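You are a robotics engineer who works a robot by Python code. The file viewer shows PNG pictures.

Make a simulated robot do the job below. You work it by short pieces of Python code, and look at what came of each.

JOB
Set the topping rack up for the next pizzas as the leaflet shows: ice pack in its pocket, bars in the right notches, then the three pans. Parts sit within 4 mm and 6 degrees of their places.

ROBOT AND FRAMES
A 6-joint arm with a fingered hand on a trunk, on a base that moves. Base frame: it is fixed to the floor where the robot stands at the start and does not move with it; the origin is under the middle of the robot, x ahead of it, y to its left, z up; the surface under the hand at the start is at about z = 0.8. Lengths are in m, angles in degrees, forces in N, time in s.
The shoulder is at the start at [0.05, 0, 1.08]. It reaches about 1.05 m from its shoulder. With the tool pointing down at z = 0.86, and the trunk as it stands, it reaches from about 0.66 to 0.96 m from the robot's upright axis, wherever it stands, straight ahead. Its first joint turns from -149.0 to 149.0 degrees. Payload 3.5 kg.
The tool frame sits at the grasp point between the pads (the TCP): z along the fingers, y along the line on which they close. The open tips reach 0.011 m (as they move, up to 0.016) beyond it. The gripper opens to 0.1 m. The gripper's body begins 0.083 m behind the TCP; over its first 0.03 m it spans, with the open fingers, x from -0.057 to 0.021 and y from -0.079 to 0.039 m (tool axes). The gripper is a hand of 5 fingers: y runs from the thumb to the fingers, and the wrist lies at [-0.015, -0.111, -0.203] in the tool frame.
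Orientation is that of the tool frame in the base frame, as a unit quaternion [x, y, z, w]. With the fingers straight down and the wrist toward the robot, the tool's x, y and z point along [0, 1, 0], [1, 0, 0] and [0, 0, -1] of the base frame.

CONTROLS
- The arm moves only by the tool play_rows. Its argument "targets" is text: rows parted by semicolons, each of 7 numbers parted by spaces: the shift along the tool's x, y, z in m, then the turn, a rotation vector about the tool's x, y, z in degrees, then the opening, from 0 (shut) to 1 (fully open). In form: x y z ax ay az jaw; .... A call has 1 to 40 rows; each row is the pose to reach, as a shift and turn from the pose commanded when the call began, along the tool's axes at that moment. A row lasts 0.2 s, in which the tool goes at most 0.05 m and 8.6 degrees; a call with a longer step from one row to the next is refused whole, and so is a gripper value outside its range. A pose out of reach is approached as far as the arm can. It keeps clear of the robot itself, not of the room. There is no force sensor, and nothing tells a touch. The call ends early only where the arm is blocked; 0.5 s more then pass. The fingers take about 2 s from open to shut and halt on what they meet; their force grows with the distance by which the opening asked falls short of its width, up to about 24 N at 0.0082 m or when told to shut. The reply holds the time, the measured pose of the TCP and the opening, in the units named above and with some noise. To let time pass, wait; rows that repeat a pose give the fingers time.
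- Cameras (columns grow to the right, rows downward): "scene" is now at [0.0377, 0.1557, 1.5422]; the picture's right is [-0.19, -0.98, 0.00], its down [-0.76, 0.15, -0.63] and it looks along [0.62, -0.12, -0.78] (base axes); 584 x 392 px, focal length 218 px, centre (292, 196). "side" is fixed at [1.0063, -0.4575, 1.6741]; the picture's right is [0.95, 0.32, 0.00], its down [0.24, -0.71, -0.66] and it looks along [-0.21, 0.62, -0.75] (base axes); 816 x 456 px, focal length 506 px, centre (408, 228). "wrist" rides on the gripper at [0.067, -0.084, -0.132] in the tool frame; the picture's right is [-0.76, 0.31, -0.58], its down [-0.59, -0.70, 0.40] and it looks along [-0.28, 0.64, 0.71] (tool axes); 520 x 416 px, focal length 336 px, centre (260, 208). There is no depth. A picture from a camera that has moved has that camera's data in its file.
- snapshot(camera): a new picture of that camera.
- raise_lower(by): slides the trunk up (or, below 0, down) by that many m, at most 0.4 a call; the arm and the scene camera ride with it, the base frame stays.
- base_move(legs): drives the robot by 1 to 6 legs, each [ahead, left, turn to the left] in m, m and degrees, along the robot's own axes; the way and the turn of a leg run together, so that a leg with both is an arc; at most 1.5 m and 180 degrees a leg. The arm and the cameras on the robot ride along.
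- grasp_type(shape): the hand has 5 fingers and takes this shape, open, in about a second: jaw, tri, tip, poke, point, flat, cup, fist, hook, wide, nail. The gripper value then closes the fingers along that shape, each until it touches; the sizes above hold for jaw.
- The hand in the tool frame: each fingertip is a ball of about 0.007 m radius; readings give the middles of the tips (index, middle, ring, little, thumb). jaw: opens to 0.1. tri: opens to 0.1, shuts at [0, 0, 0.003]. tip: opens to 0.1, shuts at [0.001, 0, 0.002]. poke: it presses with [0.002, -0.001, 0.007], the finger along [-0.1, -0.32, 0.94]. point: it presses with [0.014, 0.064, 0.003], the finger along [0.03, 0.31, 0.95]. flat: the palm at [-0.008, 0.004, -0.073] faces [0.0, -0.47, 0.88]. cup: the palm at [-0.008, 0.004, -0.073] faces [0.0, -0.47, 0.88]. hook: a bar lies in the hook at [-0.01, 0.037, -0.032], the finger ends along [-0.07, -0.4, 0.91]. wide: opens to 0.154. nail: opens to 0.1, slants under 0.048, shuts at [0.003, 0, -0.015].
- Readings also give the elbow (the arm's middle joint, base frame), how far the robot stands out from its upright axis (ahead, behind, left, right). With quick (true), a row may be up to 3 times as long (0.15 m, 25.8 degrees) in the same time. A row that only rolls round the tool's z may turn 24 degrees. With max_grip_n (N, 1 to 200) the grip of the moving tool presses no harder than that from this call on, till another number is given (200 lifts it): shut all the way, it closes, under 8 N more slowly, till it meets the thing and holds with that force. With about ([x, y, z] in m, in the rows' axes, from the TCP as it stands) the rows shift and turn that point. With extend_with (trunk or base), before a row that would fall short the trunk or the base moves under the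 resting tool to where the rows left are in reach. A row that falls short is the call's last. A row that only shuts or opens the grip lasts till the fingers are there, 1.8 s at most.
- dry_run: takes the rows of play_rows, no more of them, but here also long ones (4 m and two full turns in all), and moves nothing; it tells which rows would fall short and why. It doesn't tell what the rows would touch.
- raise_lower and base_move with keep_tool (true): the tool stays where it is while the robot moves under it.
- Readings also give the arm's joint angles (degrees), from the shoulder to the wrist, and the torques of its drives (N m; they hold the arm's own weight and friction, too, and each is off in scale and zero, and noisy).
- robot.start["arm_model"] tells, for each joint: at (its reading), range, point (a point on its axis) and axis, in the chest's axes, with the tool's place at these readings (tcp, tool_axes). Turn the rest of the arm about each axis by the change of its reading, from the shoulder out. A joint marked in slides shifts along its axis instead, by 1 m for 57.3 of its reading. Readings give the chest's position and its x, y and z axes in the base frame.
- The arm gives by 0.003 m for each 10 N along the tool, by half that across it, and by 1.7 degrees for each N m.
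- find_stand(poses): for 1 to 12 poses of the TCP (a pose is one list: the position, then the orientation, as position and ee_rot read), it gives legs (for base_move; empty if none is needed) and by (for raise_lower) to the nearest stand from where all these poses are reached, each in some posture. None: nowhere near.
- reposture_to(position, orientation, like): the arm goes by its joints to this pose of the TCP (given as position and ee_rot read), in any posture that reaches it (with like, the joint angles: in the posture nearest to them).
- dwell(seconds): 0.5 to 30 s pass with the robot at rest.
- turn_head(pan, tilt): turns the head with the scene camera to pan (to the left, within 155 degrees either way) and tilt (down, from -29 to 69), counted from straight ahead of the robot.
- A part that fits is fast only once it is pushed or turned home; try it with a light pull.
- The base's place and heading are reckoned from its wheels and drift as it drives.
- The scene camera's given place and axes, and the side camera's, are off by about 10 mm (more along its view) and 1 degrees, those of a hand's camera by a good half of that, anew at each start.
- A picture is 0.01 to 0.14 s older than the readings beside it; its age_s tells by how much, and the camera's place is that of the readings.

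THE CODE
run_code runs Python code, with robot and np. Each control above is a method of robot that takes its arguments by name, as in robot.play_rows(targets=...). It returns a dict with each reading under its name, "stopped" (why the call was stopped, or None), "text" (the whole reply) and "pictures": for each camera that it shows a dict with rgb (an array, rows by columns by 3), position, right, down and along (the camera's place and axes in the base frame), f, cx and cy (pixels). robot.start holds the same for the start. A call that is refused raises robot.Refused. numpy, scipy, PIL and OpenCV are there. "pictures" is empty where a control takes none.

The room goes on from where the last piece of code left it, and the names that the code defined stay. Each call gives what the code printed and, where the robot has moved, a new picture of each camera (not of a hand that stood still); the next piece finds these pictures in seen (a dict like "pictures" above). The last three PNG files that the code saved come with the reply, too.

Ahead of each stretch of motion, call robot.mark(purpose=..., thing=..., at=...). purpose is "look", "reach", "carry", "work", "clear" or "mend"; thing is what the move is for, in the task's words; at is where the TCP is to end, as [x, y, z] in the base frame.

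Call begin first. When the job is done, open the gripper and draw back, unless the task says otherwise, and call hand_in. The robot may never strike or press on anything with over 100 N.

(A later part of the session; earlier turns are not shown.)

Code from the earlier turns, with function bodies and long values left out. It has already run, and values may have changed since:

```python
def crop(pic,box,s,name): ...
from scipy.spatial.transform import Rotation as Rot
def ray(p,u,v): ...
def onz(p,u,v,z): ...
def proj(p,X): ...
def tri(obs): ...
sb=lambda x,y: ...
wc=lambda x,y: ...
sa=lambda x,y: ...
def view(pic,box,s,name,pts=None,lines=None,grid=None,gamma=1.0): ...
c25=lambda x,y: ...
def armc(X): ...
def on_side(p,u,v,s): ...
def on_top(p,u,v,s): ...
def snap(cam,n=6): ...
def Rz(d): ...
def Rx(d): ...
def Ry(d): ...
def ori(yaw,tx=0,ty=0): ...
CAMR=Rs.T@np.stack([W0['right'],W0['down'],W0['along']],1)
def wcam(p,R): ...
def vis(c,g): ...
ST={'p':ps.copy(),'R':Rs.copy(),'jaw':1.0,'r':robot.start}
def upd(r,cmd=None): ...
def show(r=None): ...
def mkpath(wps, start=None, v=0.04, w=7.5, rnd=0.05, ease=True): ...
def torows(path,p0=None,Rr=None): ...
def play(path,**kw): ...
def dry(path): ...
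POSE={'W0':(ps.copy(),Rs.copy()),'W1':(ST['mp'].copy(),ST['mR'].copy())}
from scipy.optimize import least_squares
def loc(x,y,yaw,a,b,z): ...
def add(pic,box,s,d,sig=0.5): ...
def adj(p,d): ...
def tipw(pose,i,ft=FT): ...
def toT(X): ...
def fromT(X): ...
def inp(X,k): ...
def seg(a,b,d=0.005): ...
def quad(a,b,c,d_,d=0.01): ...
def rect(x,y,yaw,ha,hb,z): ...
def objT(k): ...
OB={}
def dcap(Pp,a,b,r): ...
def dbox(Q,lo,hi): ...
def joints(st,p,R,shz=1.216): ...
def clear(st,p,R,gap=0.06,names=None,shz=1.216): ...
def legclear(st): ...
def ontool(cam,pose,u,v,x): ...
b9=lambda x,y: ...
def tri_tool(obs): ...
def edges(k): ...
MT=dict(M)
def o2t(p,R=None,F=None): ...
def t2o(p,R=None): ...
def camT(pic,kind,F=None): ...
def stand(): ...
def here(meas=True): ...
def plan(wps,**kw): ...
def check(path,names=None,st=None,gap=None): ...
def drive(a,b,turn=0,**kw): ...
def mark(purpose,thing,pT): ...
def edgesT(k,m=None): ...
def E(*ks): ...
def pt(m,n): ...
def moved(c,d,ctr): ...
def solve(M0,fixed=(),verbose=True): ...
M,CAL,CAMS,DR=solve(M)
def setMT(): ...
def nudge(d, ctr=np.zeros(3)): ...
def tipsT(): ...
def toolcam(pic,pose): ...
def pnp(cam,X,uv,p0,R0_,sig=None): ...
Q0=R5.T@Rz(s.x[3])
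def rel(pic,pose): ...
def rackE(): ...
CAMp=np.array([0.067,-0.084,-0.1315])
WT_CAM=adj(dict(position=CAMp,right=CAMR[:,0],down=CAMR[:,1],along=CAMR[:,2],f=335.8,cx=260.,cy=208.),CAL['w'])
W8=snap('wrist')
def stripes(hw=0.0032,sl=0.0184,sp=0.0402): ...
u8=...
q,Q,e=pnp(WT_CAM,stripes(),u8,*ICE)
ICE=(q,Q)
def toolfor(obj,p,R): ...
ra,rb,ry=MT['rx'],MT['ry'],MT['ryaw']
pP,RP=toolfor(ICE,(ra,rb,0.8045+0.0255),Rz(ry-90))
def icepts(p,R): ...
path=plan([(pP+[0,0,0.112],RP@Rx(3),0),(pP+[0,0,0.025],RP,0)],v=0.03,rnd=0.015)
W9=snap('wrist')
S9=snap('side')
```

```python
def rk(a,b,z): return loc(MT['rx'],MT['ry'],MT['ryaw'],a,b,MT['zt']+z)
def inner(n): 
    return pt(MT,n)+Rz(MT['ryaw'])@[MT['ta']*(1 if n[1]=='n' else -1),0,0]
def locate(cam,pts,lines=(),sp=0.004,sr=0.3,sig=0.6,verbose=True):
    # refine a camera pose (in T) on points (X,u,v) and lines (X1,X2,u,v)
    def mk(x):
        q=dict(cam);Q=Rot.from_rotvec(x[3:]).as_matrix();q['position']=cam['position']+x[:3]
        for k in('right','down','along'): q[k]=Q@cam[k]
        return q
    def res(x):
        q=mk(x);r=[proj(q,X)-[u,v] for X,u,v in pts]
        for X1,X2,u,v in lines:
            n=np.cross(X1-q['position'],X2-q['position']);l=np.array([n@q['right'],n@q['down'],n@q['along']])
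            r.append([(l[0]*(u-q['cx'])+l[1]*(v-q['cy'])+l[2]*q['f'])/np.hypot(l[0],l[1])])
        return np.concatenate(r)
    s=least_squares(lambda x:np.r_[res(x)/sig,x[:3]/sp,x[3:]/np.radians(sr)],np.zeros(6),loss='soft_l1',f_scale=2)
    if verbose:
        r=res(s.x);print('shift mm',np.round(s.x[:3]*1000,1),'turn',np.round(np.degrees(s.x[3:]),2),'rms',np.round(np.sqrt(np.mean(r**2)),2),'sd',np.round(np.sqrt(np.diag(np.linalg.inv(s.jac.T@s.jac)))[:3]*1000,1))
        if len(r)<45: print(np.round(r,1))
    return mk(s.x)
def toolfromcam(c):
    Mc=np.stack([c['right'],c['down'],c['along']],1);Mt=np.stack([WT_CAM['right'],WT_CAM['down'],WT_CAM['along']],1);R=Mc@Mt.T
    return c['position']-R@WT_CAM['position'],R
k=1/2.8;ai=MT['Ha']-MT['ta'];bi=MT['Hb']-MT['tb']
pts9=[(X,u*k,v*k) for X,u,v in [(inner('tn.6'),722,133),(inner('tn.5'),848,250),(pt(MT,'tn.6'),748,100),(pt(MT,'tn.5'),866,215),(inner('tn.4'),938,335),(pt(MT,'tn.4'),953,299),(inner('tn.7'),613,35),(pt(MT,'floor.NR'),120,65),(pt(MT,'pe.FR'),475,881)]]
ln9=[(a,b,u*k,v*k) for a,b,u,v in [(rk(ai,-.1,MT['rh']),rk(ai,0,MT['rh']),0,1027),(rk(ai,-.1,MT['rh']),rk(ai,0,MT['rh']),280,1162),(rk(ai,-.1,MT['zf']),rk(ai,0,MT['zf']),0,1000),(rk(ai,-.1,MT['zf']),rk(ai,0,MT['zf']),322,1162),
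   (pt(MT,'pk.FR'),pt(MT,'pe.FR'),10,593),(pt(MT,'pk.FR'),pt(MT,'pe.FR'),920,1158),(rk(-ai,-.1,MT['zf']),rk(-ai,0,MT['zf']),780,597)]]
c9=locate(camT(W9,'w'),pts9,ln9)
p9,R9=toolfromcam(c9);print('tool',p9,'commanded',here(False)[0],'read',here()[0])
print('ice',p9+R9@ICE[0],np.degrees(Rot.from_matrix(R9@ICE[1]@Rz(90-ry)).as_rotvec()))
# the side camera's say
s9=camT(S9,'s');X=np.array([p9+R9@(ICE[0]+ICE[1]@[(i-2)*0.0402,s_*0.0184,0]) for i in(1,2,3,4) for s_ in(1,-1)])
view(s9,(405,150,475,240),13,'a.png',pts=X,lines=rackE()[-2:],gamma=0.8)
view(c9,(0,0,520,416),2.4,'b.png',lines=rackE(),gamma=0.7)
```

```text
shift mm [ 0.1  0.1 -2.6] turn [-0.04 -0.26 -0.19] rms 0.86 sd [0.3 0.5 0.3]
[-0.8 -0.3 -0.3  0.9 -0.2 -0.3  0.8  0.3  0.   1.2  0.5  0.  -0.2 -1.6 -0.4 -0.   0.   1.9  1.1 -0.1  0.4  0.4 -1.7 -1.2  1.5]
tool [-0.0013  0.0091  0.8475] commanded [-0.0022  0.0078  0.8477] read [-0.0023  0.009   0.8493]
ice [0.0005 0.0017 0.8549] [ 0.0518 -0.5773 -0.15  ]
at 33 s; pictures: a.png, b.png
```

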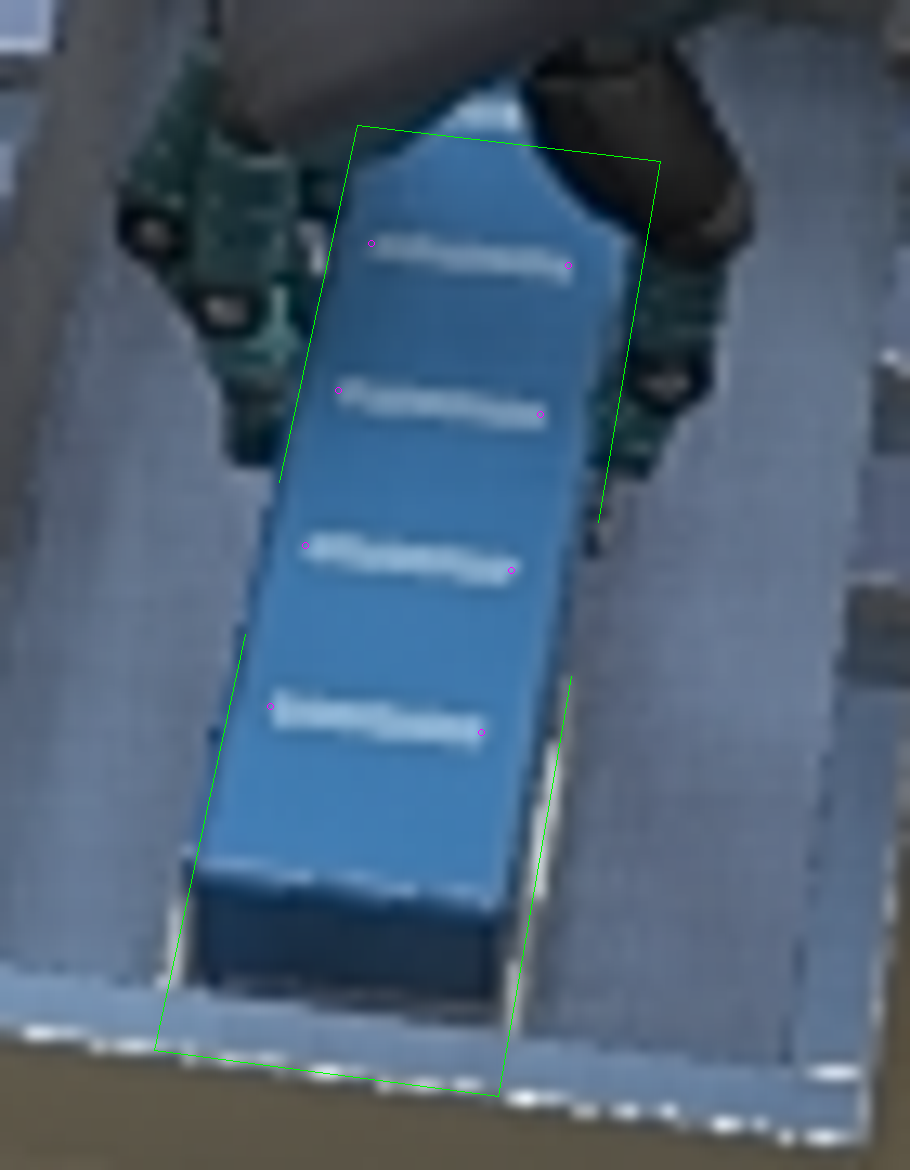

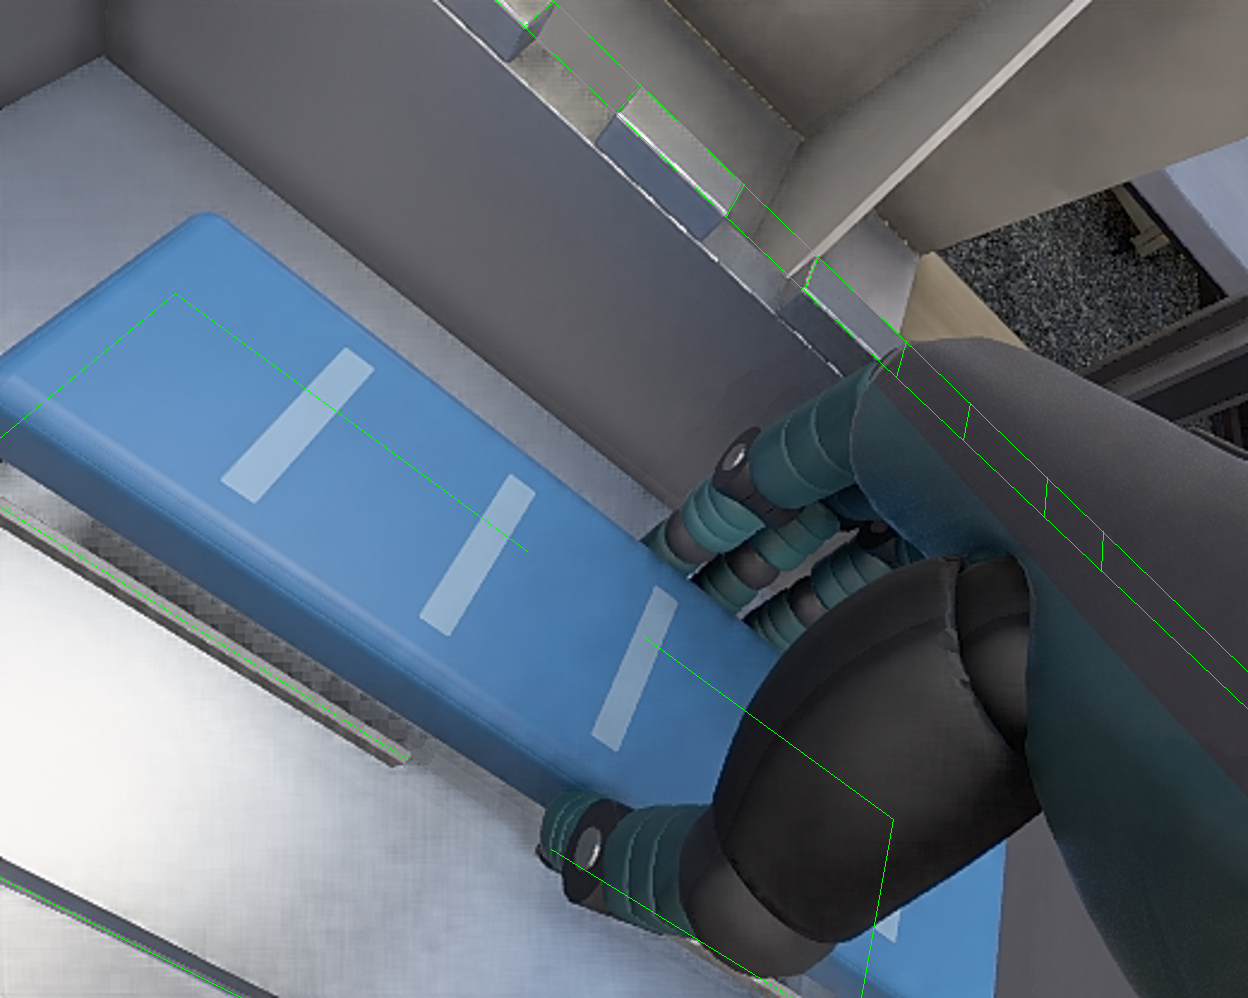

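```python
pc,Rc=here(False)
tgt=pc+[-0.0008,-0.0011,-0.0255]
play(plan([(pc+[-0.0008,-0.0011,-0.010],Rc,0),(tgt,Rc,0)],v=0.009,rnd=0.002));show()
W10=snap('wrist');S10=snap('side')
view(camT(W10,'w'),(0,0,520,416),2.8,'a.png',gamma=0.7)
X=np.array([loc(ra,rb,ry-90,(i-2)*0.0402,s_*0.0184,0.8299) for i in(0,1,2,3,4) for s_ in(1,-1)])
view(camT(S10,'s'),(405,145,475,240),12,'b.png',pts=X,gamma=0.8)
```

```text
err mm [-1.4 -0.2  4.5] deg [ 0.18 -0.06 -0.02]
  stopped None
  time 34.2
  position [0.7881, 0.3905, 0.8267]
  ee_rot [0.763, -0.645, 0.024, -0.023]
  finger_gap 0.0419
  fingertips [[0.0053, 0.0298, 0.0037], [-0.0108, 0.0312, 0.0038], [-0.0264, 0.0311, -0.0003], [-0.043, 0.0274, -0.0116], [-0.0004, -0.0335, 0.003]]
  joint angles [17.5, 76.7, 0.0, 17.7, -15.0, -106.3, 153.3]
  joint torques [0.38, 17.2, 0.44, -5.81, -0.16, -0.53, 0.03]
  trunk travel left (down, up) [-0.712, -0.002]
  robot x, y, heading [0.0975, 0.6456, 0.7]
  chest position [0.096, 0.6449, 1.2165]
at 34 s; pictures: scene, wrist, side, a.png, b.png
```

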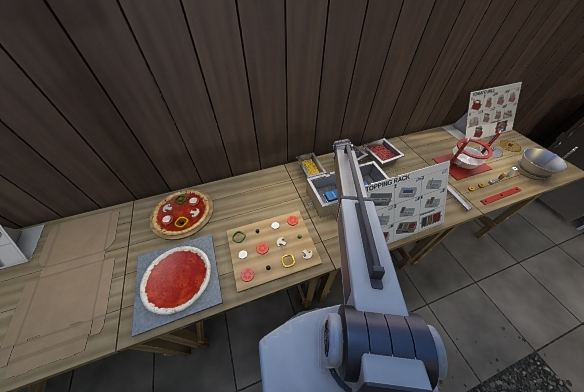

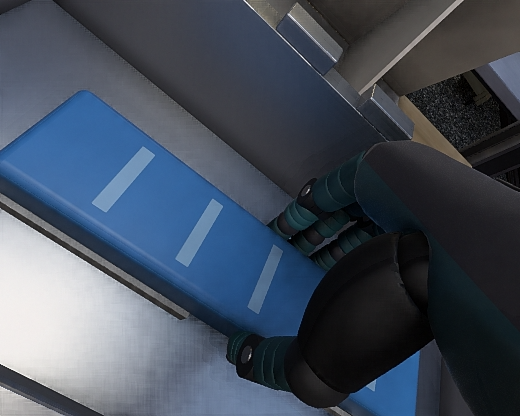

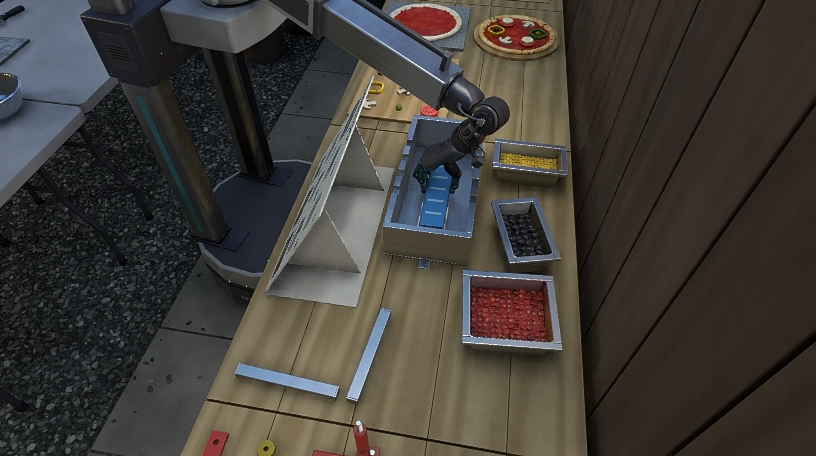

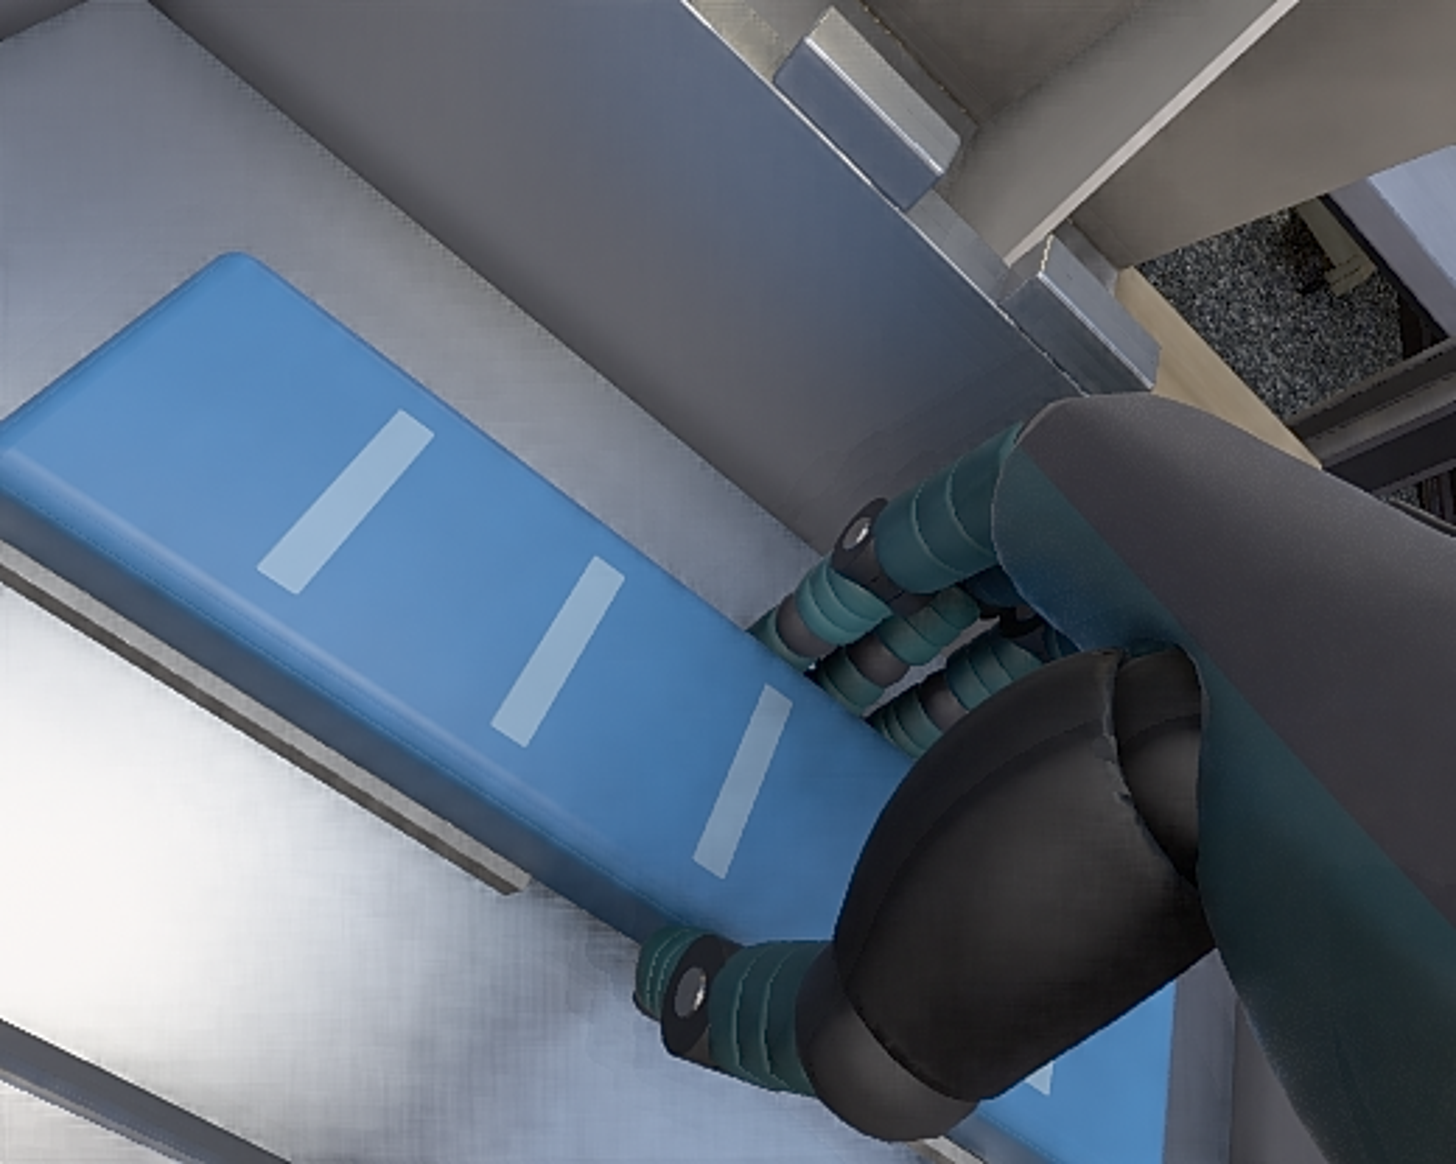

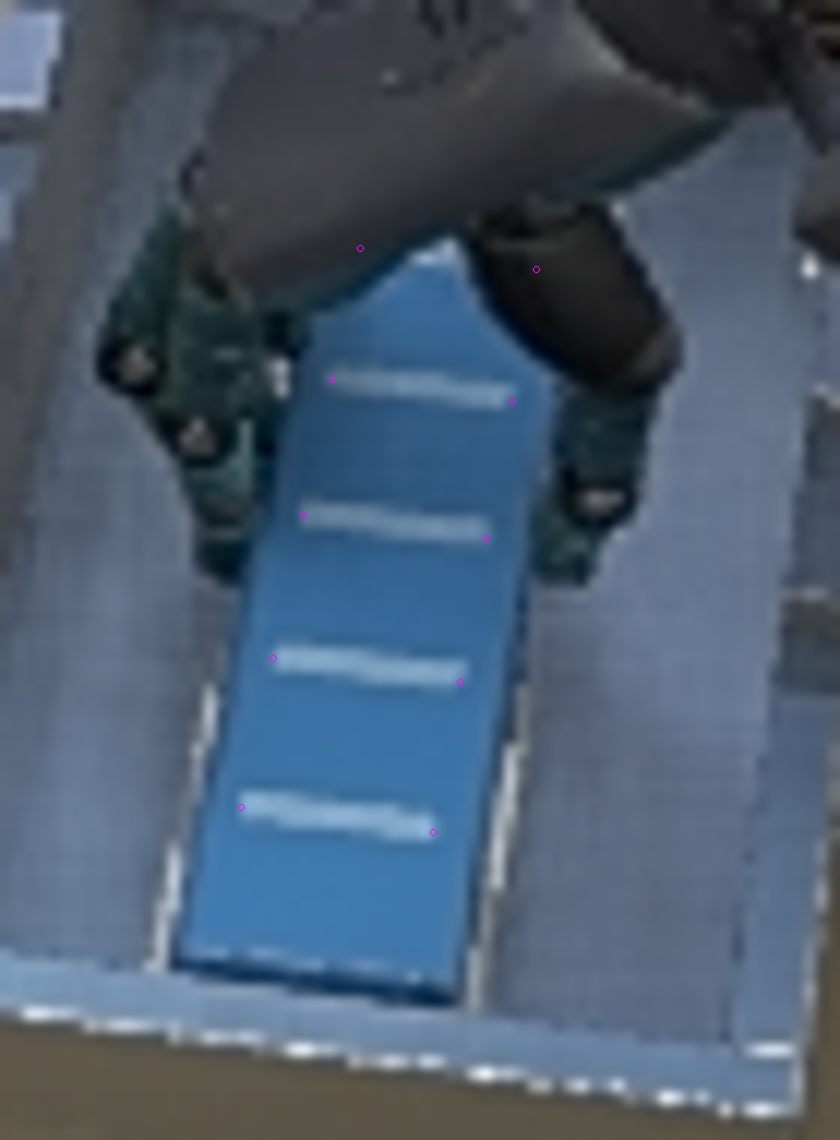

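```python
pc,Rc=here(False)
mark('clear','ice pack',(-0.01,-0.01,1.01))
play(plan([(pc+[0,0,0.002],Rc,0.68)],ease=False,v=0.05));print(ST['r']['finger_gap'])
W11=snap('wrist',3)
path=plan([(pc+[0,0,0.10],Rc@Rx(2),0.66),((-0.01,-0.01,1.01),ori(-95),0.45)],rnd=0.025)
check(path);
print(ST['r']['fingertips'])
view(W11,(0,0,520,416),2.0,'a.png',gamma=0.7)
```

```text
err mm [-0.9 -0.2  2.5] deg [ 0.26  0.03 -0.01]
0.0527
rows 16 L 0.636 0.783 j6 79 111 j7 75 153 {'leaf': (18, 'slide', 0), 'rack': (14, 'fing', 0)}
[[0.0053, 0.0327, 0.0047], [-0.0107, 0.0327, 0.0047], [-0.0267, 0.0334, 0.0008], [-0.0429, 0.0278, -0.0122], [0.0002, -0.0357, 0.0027]]
at 35 s; pictures: scene, wrist, side, a.png
```

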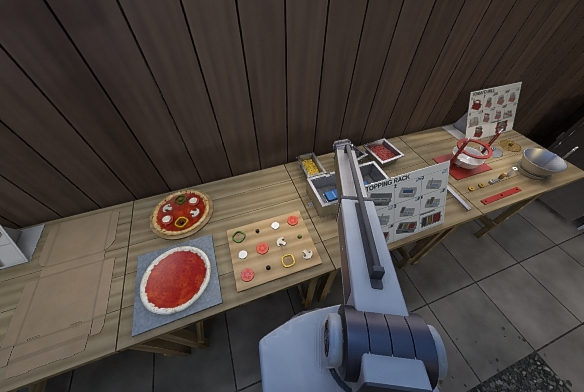

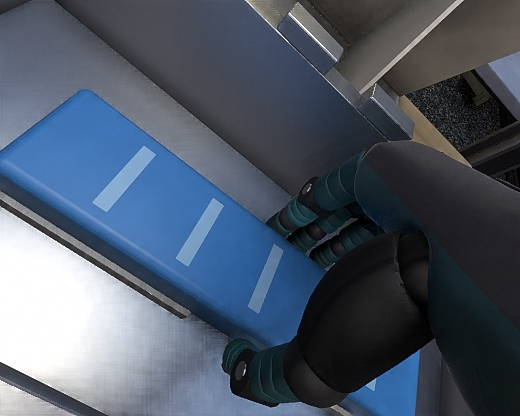

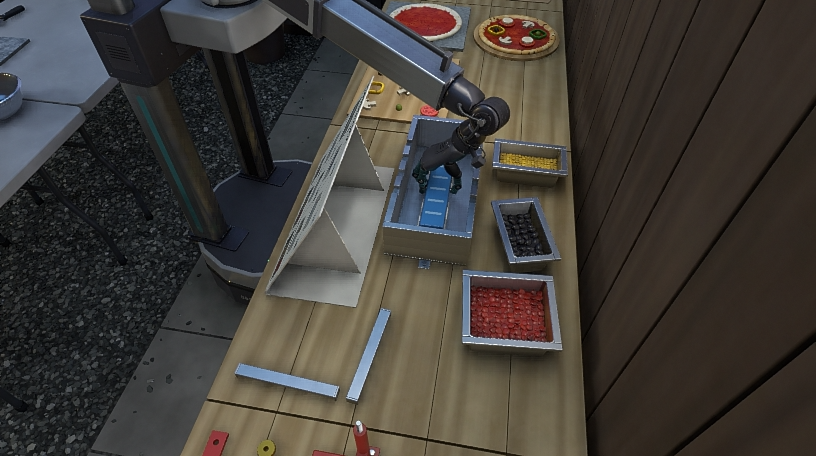

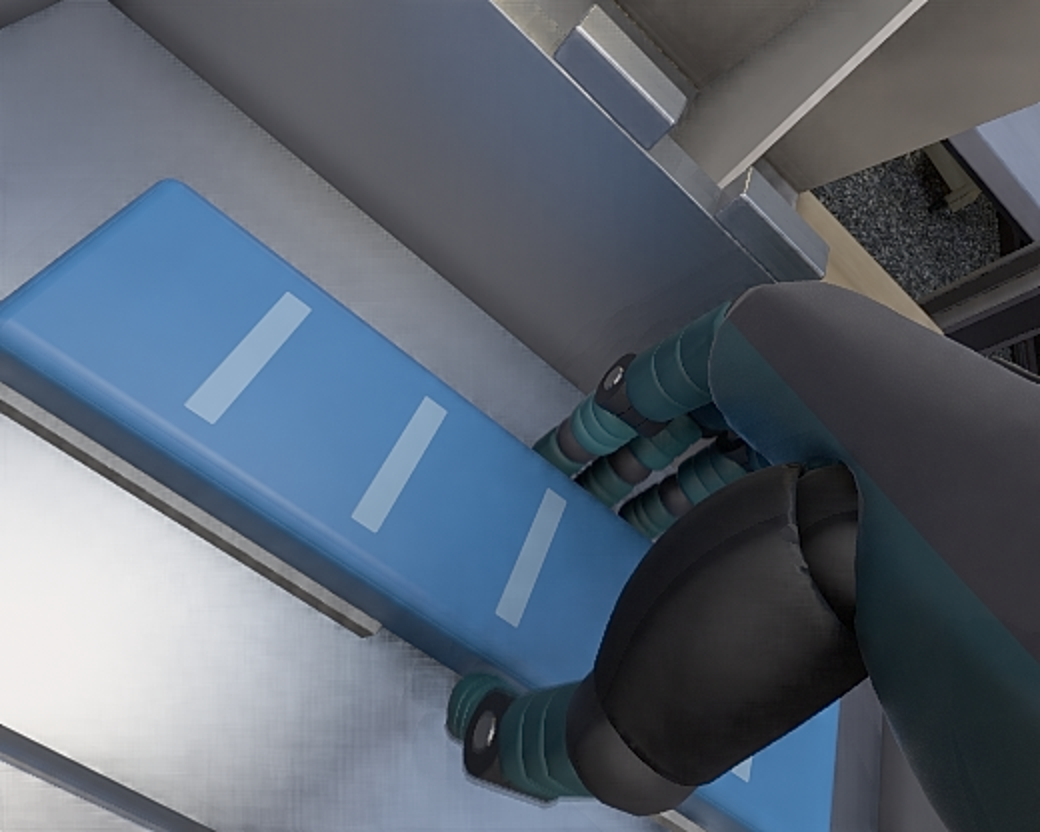

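```python
play(path);show()
W12=snap('wrist');S12=snap('side');POSE['W12']=(ST['mp'].copy(),ST['mR'].copy())
X=np.array([loc(ra,rb,ry-90,(i-2)*0.0402,s_*0.0184,0.831) for i in(0,1,2,3,4) for s_ in(1,-1)])
view(camT(W12,'w'),(0,0,520,416),2.8,'a.png',gamma=0.7,pts=X,lines=rackE())
view(camT(S12,'s'),(405,145,475,240),12,'b.png',pts=X,gamma=0.8)
```

```text
err mm [-0.7  0.6  1.6] deg [-0.11 -0.    0.25]
  stopped None
  time 39.8
  position [0.7844, 0.3738, 1.0116]
  ee_rot [0.999, 0.033, 0.0, 0.001]
  finger_gap 0.0449
  fingertips [[0.0061, 0.0293, 0.0044], [-0.0113, 0.0291, 0.0042], [-0.0271, 0.0317, 0.0012], [-0.0419, 0.0314, -0.0114], [0.0008, -0.03, 0.0023]]
  joint angles [15.5, 89.7, 0.0, 9.0, -35.7, -78.8, 75.2]
  joint torques [0.27, 16.89, 0.53, -0.44, -0.7, 0.38, 0.13]
  trunk travel left (down, up) [-0.712, -0.002]
  robot x, y, heading [0.0975, 0.6456, 0.7]
  chest position [0.0958, 0.6449, 1.2164]
at 40 s; pictures: scene, wrist, side, a.png, b.png
```

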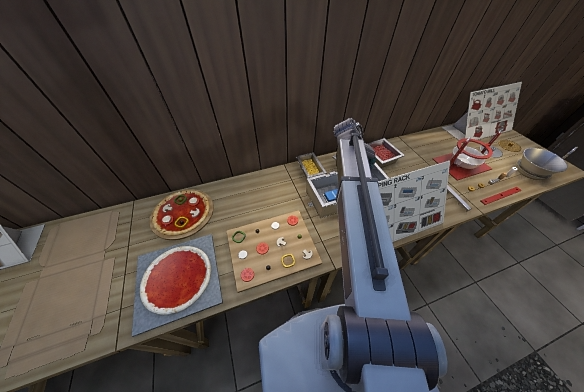

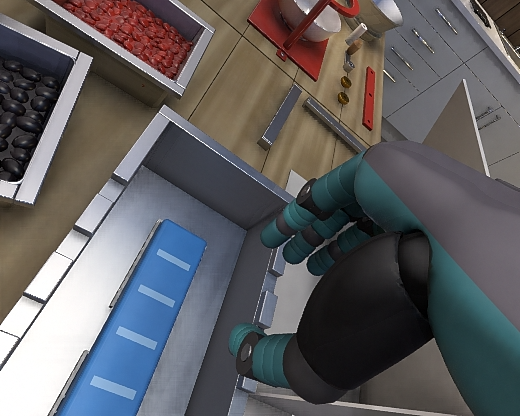

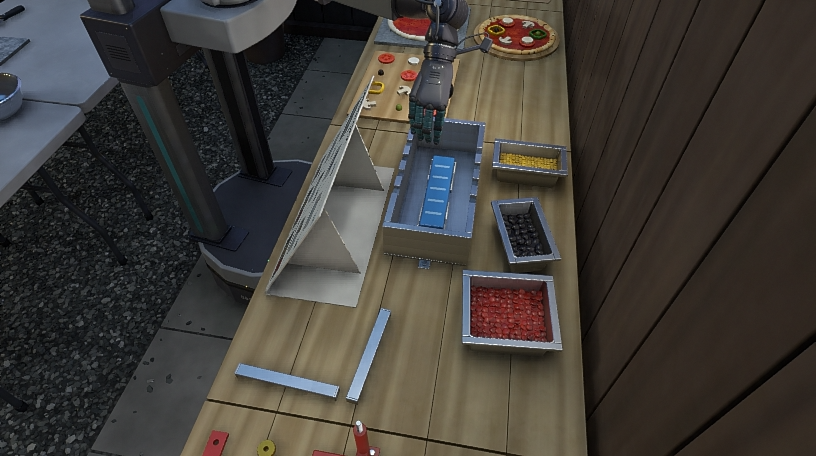

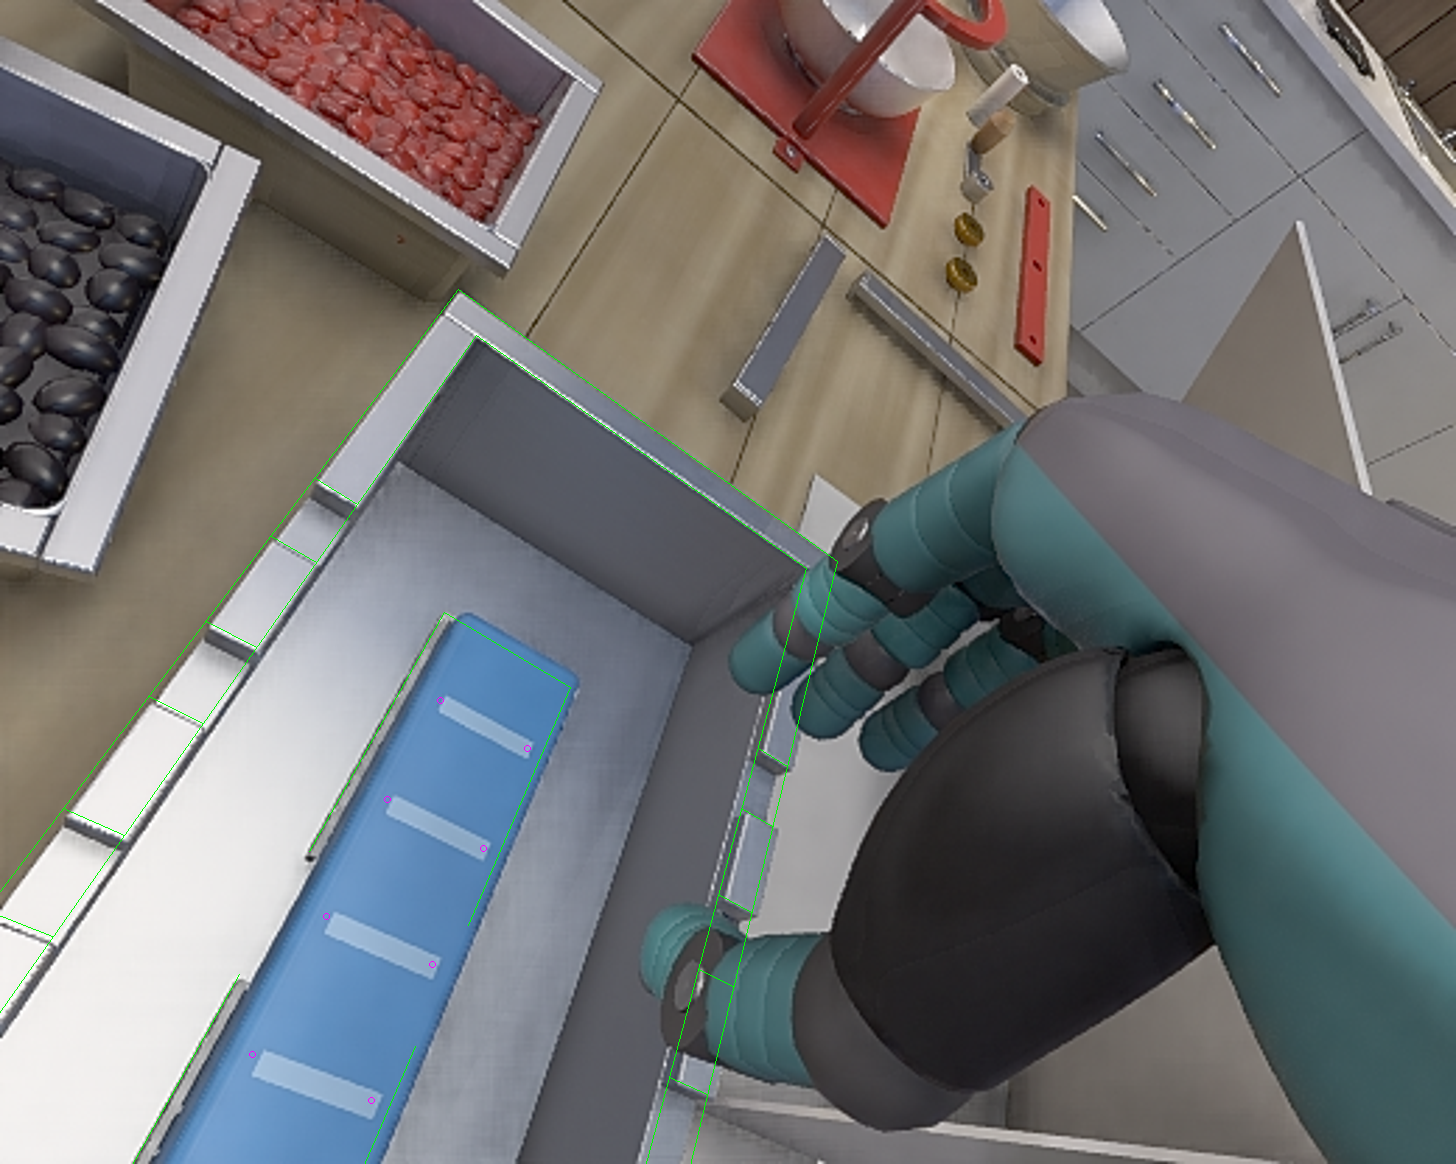

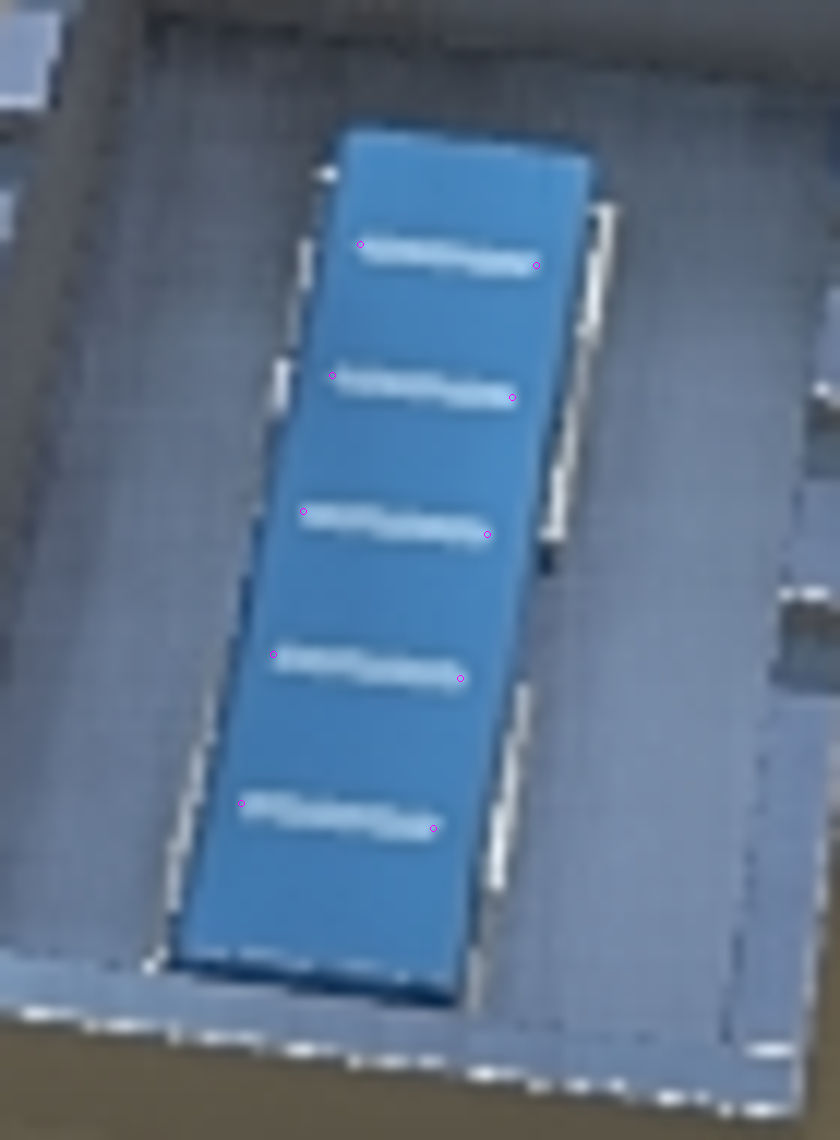

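```python
Aa,Ab,Ay=MT['Ax'],MT['Ay'],MT['Ayaw'];Ba,Bb,By=MT['Bx'],MT['By'],MT['Byaw'];print(Aa,Ab,Ay,Ba,Bb,By)
OB['ice']=rect(0,0,0,0.025,0.12,0.831)
for st in [(-0.695,-0.42,-8),(-0.70,-0.40,-8),(-0.70,-0.44,-8),(-0.71,-0.40,-8)]:
    print(st);print('  B',clear(st,(Ba,Bb,0.8145),ori(By-90),0.04),clear(st,(Ba,Bb,0.90),ori(By-90),0.04),clear(st,(Ba,Bb,1.0),ori(By-90),0.04));print('  A',clear(st,(Aa,Ab,0.8145),ori(Ay+90),0.04),clear(st,(Aa,Ab,1.0),ori(Ay+90),0.04))
    for b in(0.081,-0.027): print('  place',clear(st,(0,b,0.892),ori(90),0.03,['leaf']))
```

```text
-0.20239128687871452 -0.515029465941603 -3.293001045646805 -0.06777565025831507 -0.43464556413714384 83.48110901858526
(-0.695, -0.42, -8)
  B {'L': np.float64(0.506), 'j5': -6, 'j6': 30, 'j7': 10, 'leaf': (32, 'cam')} {'L': np.float64(0.479), 'j5': -5, 'j6': 40, 'j7': 8, 'leaf': (-6, 'cam')} {'L': np.float64(0.465), 'j5': -4, 'j6': 52, 'j7': 7, 'leaf': (54, 'cam')}
  A {'L': np.float64(0.532), 'j5': 34, 'j6': 84, 'j7': -119, 'mill': (36, 'wrist')} {'L': np.float64(0.493), 'j5': 35, 'j6': 101, 'j7': -108}
  place {'L': np.float64(0.78), 'j5': 35, 'j6': 65, 'j7': -70, 'leaf': (18, 'slide')}
  place {'L': np.float64(0.731), 'j5': 36, 'j6': 68, 'j7': -76, 'leaf': (19, 'slide')}
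(-0.7, -0.4, -8)
  B {'L': np.float64(0.511), 'j5': -3, 'j6': 30, 'j7': 5, 'leaf': (32, 'cam')} {'L': np.float64(0.484), 'j5': -3, 'j6': 40, 'j7': 4, 'leaf': (-6, 'cam')} {'L': np.float64(0.471), 'j5': -2, 'j6': 52, 'j7': 4, 'leaf': (54, 'cam')}
  A {'L': np.float64(0.544), 'j5': 34, 'j6': 85, 'j7': -120, 'mill': (36, 'wrist')} {'L': np.float64(0.506), 'j5': 35, 'j6': 102, 'j7': -109}
  place {'L': np.float64(0.774), 'j5': 35, 'j6': 65, 'j7': -71, 'leaf': (18, 'slide')}
  place {'L': np.float64(0.727), 'j5': 37, 'j6': 69, 'j7': -78, 'leaf': (19, 'slide')}
(-0.7, -0.44, -8)
  B {'L': np.float64(0.51), 'j5': -9, 'j6': 31, 'j7': 14, 'leaf': (32, 'cam')} {'L': np.float64(0.484), 'j5': -7, 'j6': 40, 'j7': 12, 'leaf': (-6, 'cam')} {'L': np.float64(0.47), 'j5': -6, 'j6': 52, 'j7': 10, 'leaf': (54, 'cam')}
  A {'L': np.float64(0.529), 'j5': 35, 'j6': 83, 'j7': -117, 'mill': (36, 'wrist')} {'L': np.float64(0.49), 'j5': 35, 'j6': 100, 'j7': -106}
  place {'L': np.float64(0.794), 'j5': 34, 'j6': 64, 'j7': -69, 'leaf': (18, 'slide')}
  place {'L': np.float64(0.743), 'j5': 36, 'j6': 68, 'j7': -75, 'leaf': (18, 'slide')}
(-0.71, -0.4, -8)
  B {'L': np.float64(0.52), 'j5': -3, 'j6': 31, 'j7': 5, 'leaf': (32, 'cam')} {'L': np.float64(0.494), 'j5': -3, 'j6': 40, 'j7': 4, 'leaf': (-6, 'cam')} {'L': np.float64(0.481), 'j5': -2, 'j6': 52, 'j7': 4, 'leaf': (54, 'cam')}
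  A {'L': np.float64(0.552), 'j5': 34, 'j6': 86, 'j7': -120, 'mill': (36, 'wrist')} {'L': np.float64(0.515), 'j5': 35, 'j6': 102, 'j7': -109}
  place {'L': np.float64(0.782), 'j5': 35, 'j6': 66, 'j7': -71, 'leaf': (18, 'slide')}
  place {'L': np.float64(0.737), 'j5': 37, 'j6': 69, 'j7': -78, 'leaf': (18, 'slide')}
at 40 s; pictures: none, as the robot has not moved
```

```python
gB=np.array([Ba,Bb,0.8145]);RB=ori(By-90)
mark('reach','first bar',gB)
s=stand();drive(s[0]-0.03,s[1]-0.42)
drive(-0.713,-0.40,keep_tool=True);show();print(here()[0])
W13=snap('wrist');POSE['W13']=(ST['mp'].copy(),ST['mR'].copy());C13=snap('scene');S13=snap('side',3)
view(camT(W13,'w'),(0,0,520,416),2.8,'a.png',lines=E('red','A','B'),gamma=0.7)
view(camT(C13,'c'),(95,140,375,330),5,'b.png',lines=E('rack','corn','olive','red','A','B','leaf'))
```

```text
leg [ 0.0275 -0.4202]
None stand [-0.6819 -0.0644 -7.6326]
leg [ 0.0137 -0.3367]
None stand [-0.7098 -0.4013 -8.4326]
  stopped None
  time 49.7
  position [0.8166, -0.0553, 1.0141]
  ee_rot [1.0, 0.03, 0.0, 0.001]
  finger_gap 0.0451
  fingertips [[0.0061, 0.0293, 0.0044], [-0.0113, 0.0291, 0.0042], [-0.0271, 0.0317, 0.0012], [-0.0419, 0.0314, -0.0114], [0.0008, -0.03, 0.0023]]
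  joint angles [-15.6, 89.9, 0.0, 8.2, -36.4, -97.5, 100.1]
  joint torques [0.76, 15.95, 0.15, 0.11, -0.67, -0.03, 0.03]
  trunk travel left (down, up) [-0.712, -0.002]
  robot x, y, heading [0.1511, -0.1176, 0.1]
  chest position [0.147, -0.1167, 1.2177]
[-0.0424 -0.4384  1.0141]
at 50 s; pictures: scene, wrist, side, a.png, b.png
```

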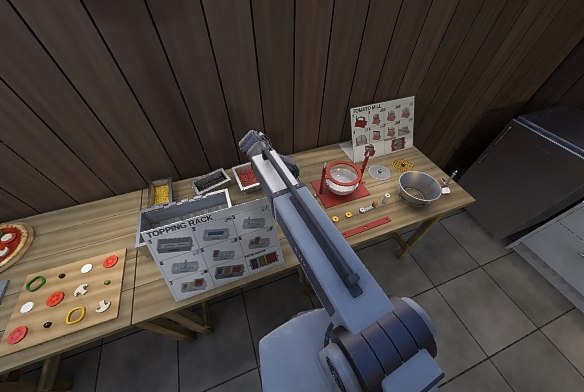

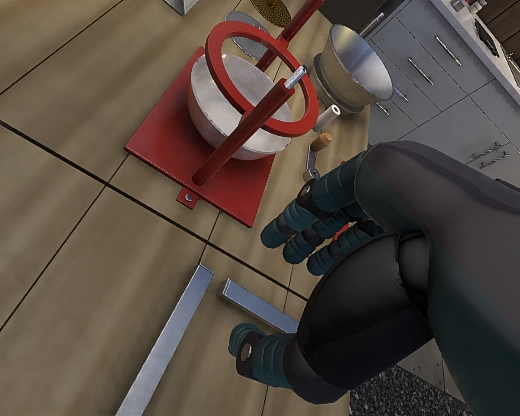

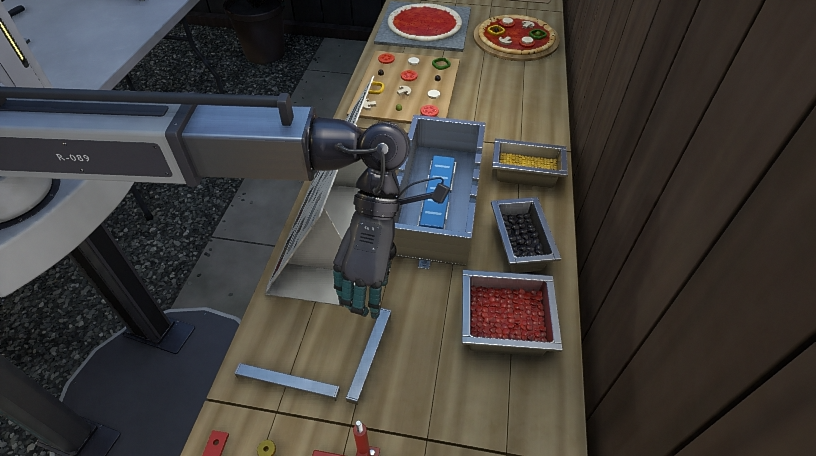

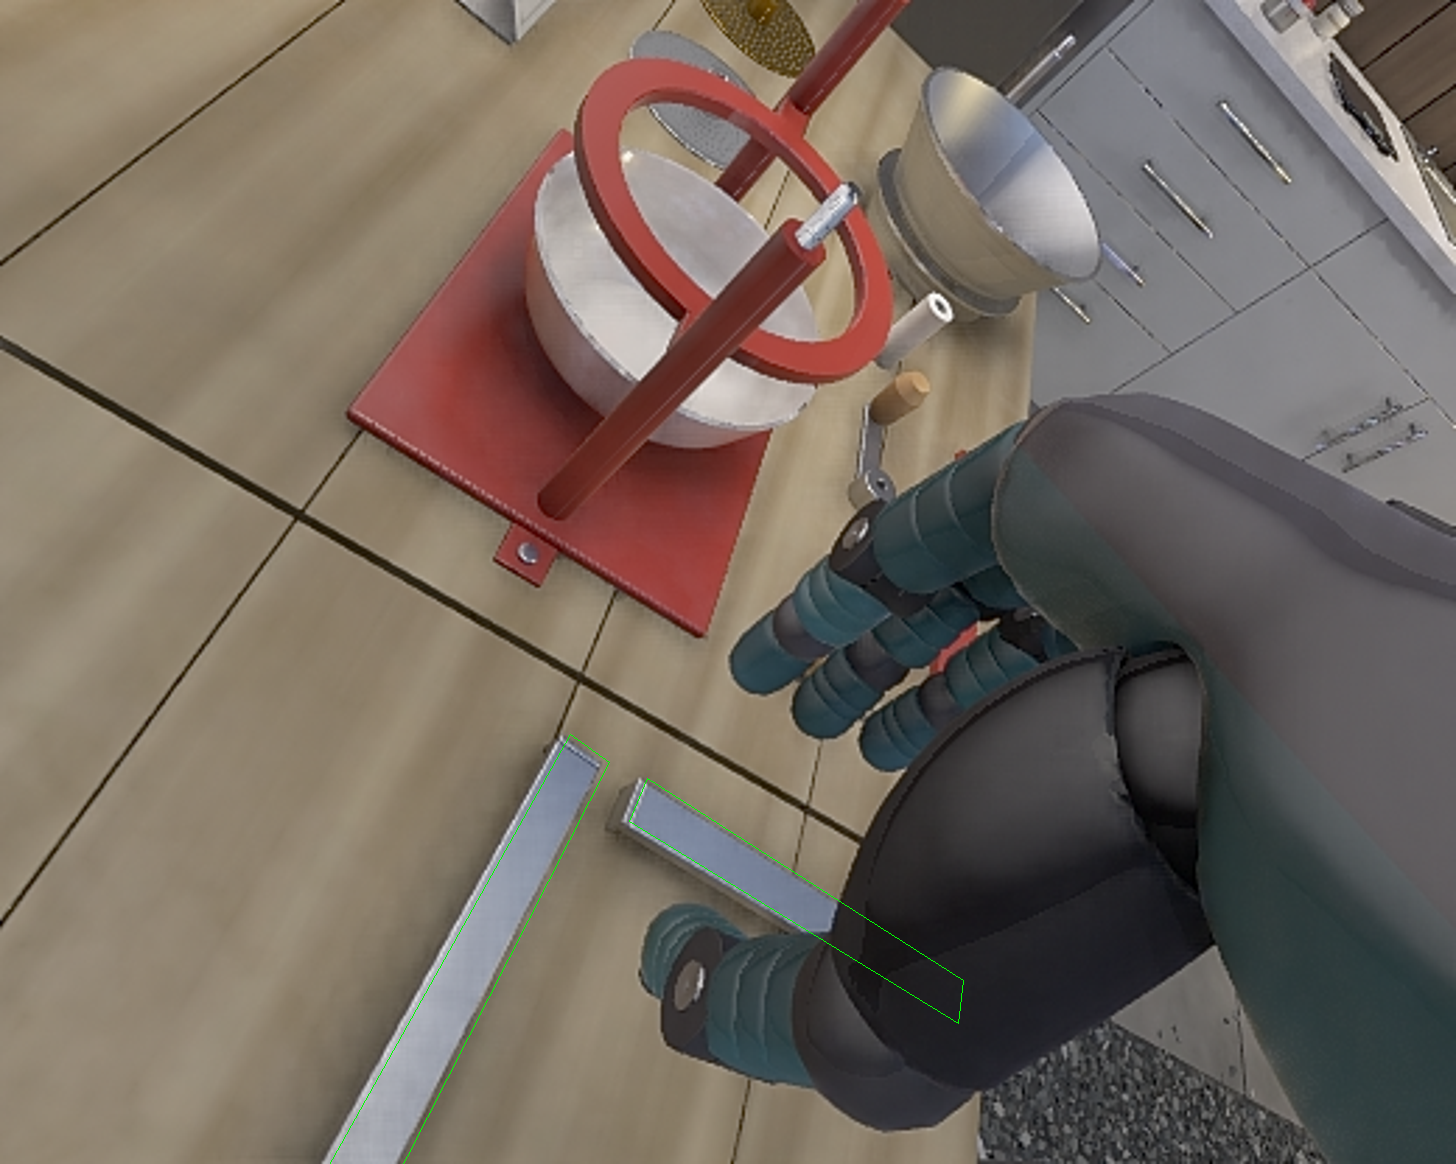

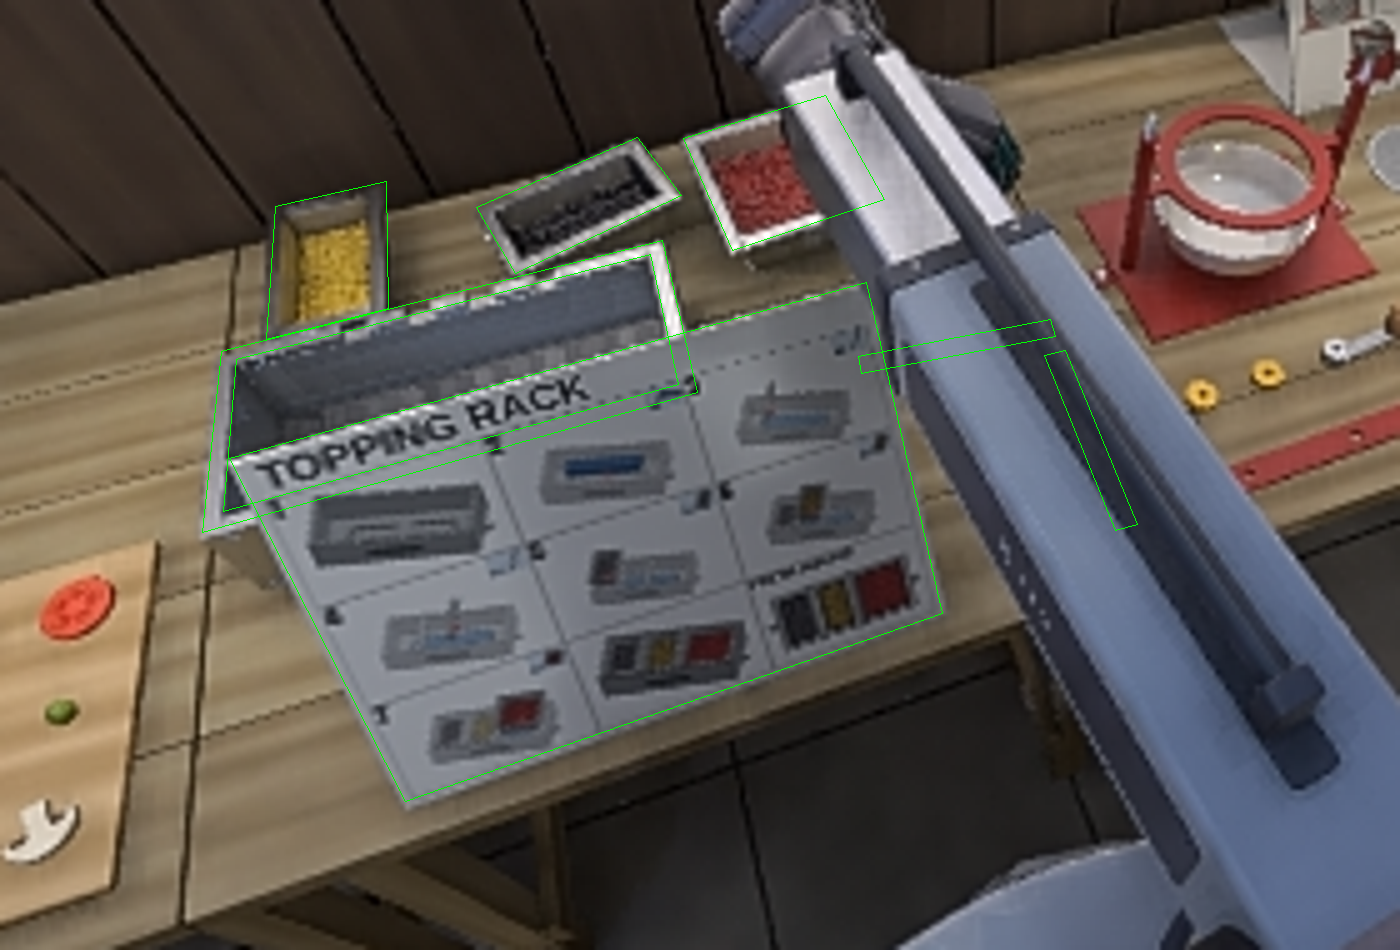

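```python
k=1/2.8
c13=camT(W13,'w')
c=locate(c13,[(pt(MT,n),u*k,v*k) for n,u,v in [('B.NR',560,737),('B.NL',603,765),('A.FR',640,779),('A.FL',623,823)]],[(pt(MT,'B.NR'),pt(MT,'B.FR'),324*k,1160*k),(pt(MT,'B.NL'),pt(MT,'B.FL'),394*k,1160*k),(pt(MT,'A.FR'),pt(MT,'A.NR'),836*k,905*k)],sp=np.array([.005,.005,.0015]),sr=np.array([.12,.12,.4]))
p,R=toolfromcam(c);print(p,here()[0],np.degrees(Rot.from_matrix(R@here()[1].T).as_rotvec()))
def anchor(p,R):
    # take the seen tool pose as the commanded one: fix the frame in x, y and yaw
    pc,Rc=here(False);dy=np.degrees(Rot.from_matrix(R@Rc.T).as_rotvec())[2]
    nudge([p[0]-pc[0],p[1]-pc[1],dy],pc);print('anchored',np.round((p-pc)*1000,1),round(dy,2))
anchor(p,R)
hB=gB+[0.004,-0.002,0.028]
path=plan([((-0.015,-0.455,0.90),ori(-42),0.45),(hB,RB,0.42)],rnd=0.04)
check(path)
for x in path: print(clear(stand(),*o2t(x[0],x[1]),0.045,['leaf']).get('leaf'),end=' ')
dry(path)
```

```text
shift mm [-2.7 -2.2  0.3] turn [-0.01  0.01  0.  ] rms 0.45 sd [1.  1.3 1.4]
[ 0.7 -0.4 -0.5 -0.3 -0.1  0.4 -0.3  0.1 -0.5  0.8 -0. ]
[-0.0455 -0.4399  1.0137] [-0.0424 -0.4384  1.0141] [-0.1017  0.1353  0.179 ]
anchored [-3.1 -1.4 -0.4] 0.18
rows 14 L 0.517 0.612 j6 34 95 j7 6 98 {'leaf': (22, 'wrist', 9)}
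None None None None (54, 'roll') (43, 'wrist') (34, 'wrist') (27, 'wrist') (23, 'wrist') (22, 'wrist') (27, 'wrist') (35, 'cam') (26, 'cam') (22, 'cam') every row is in reach
fingertips at the last pose, as now bent (base frame): [[0.827, -0.049, 0.841], [0.827, -0.066, 0.841], [0.83, -0.082, 0.844], [0.83, -0.097, 0.857], [0.768, -0.057, 0.842]]
at 50 s; pictures: scene, wrist, side
```

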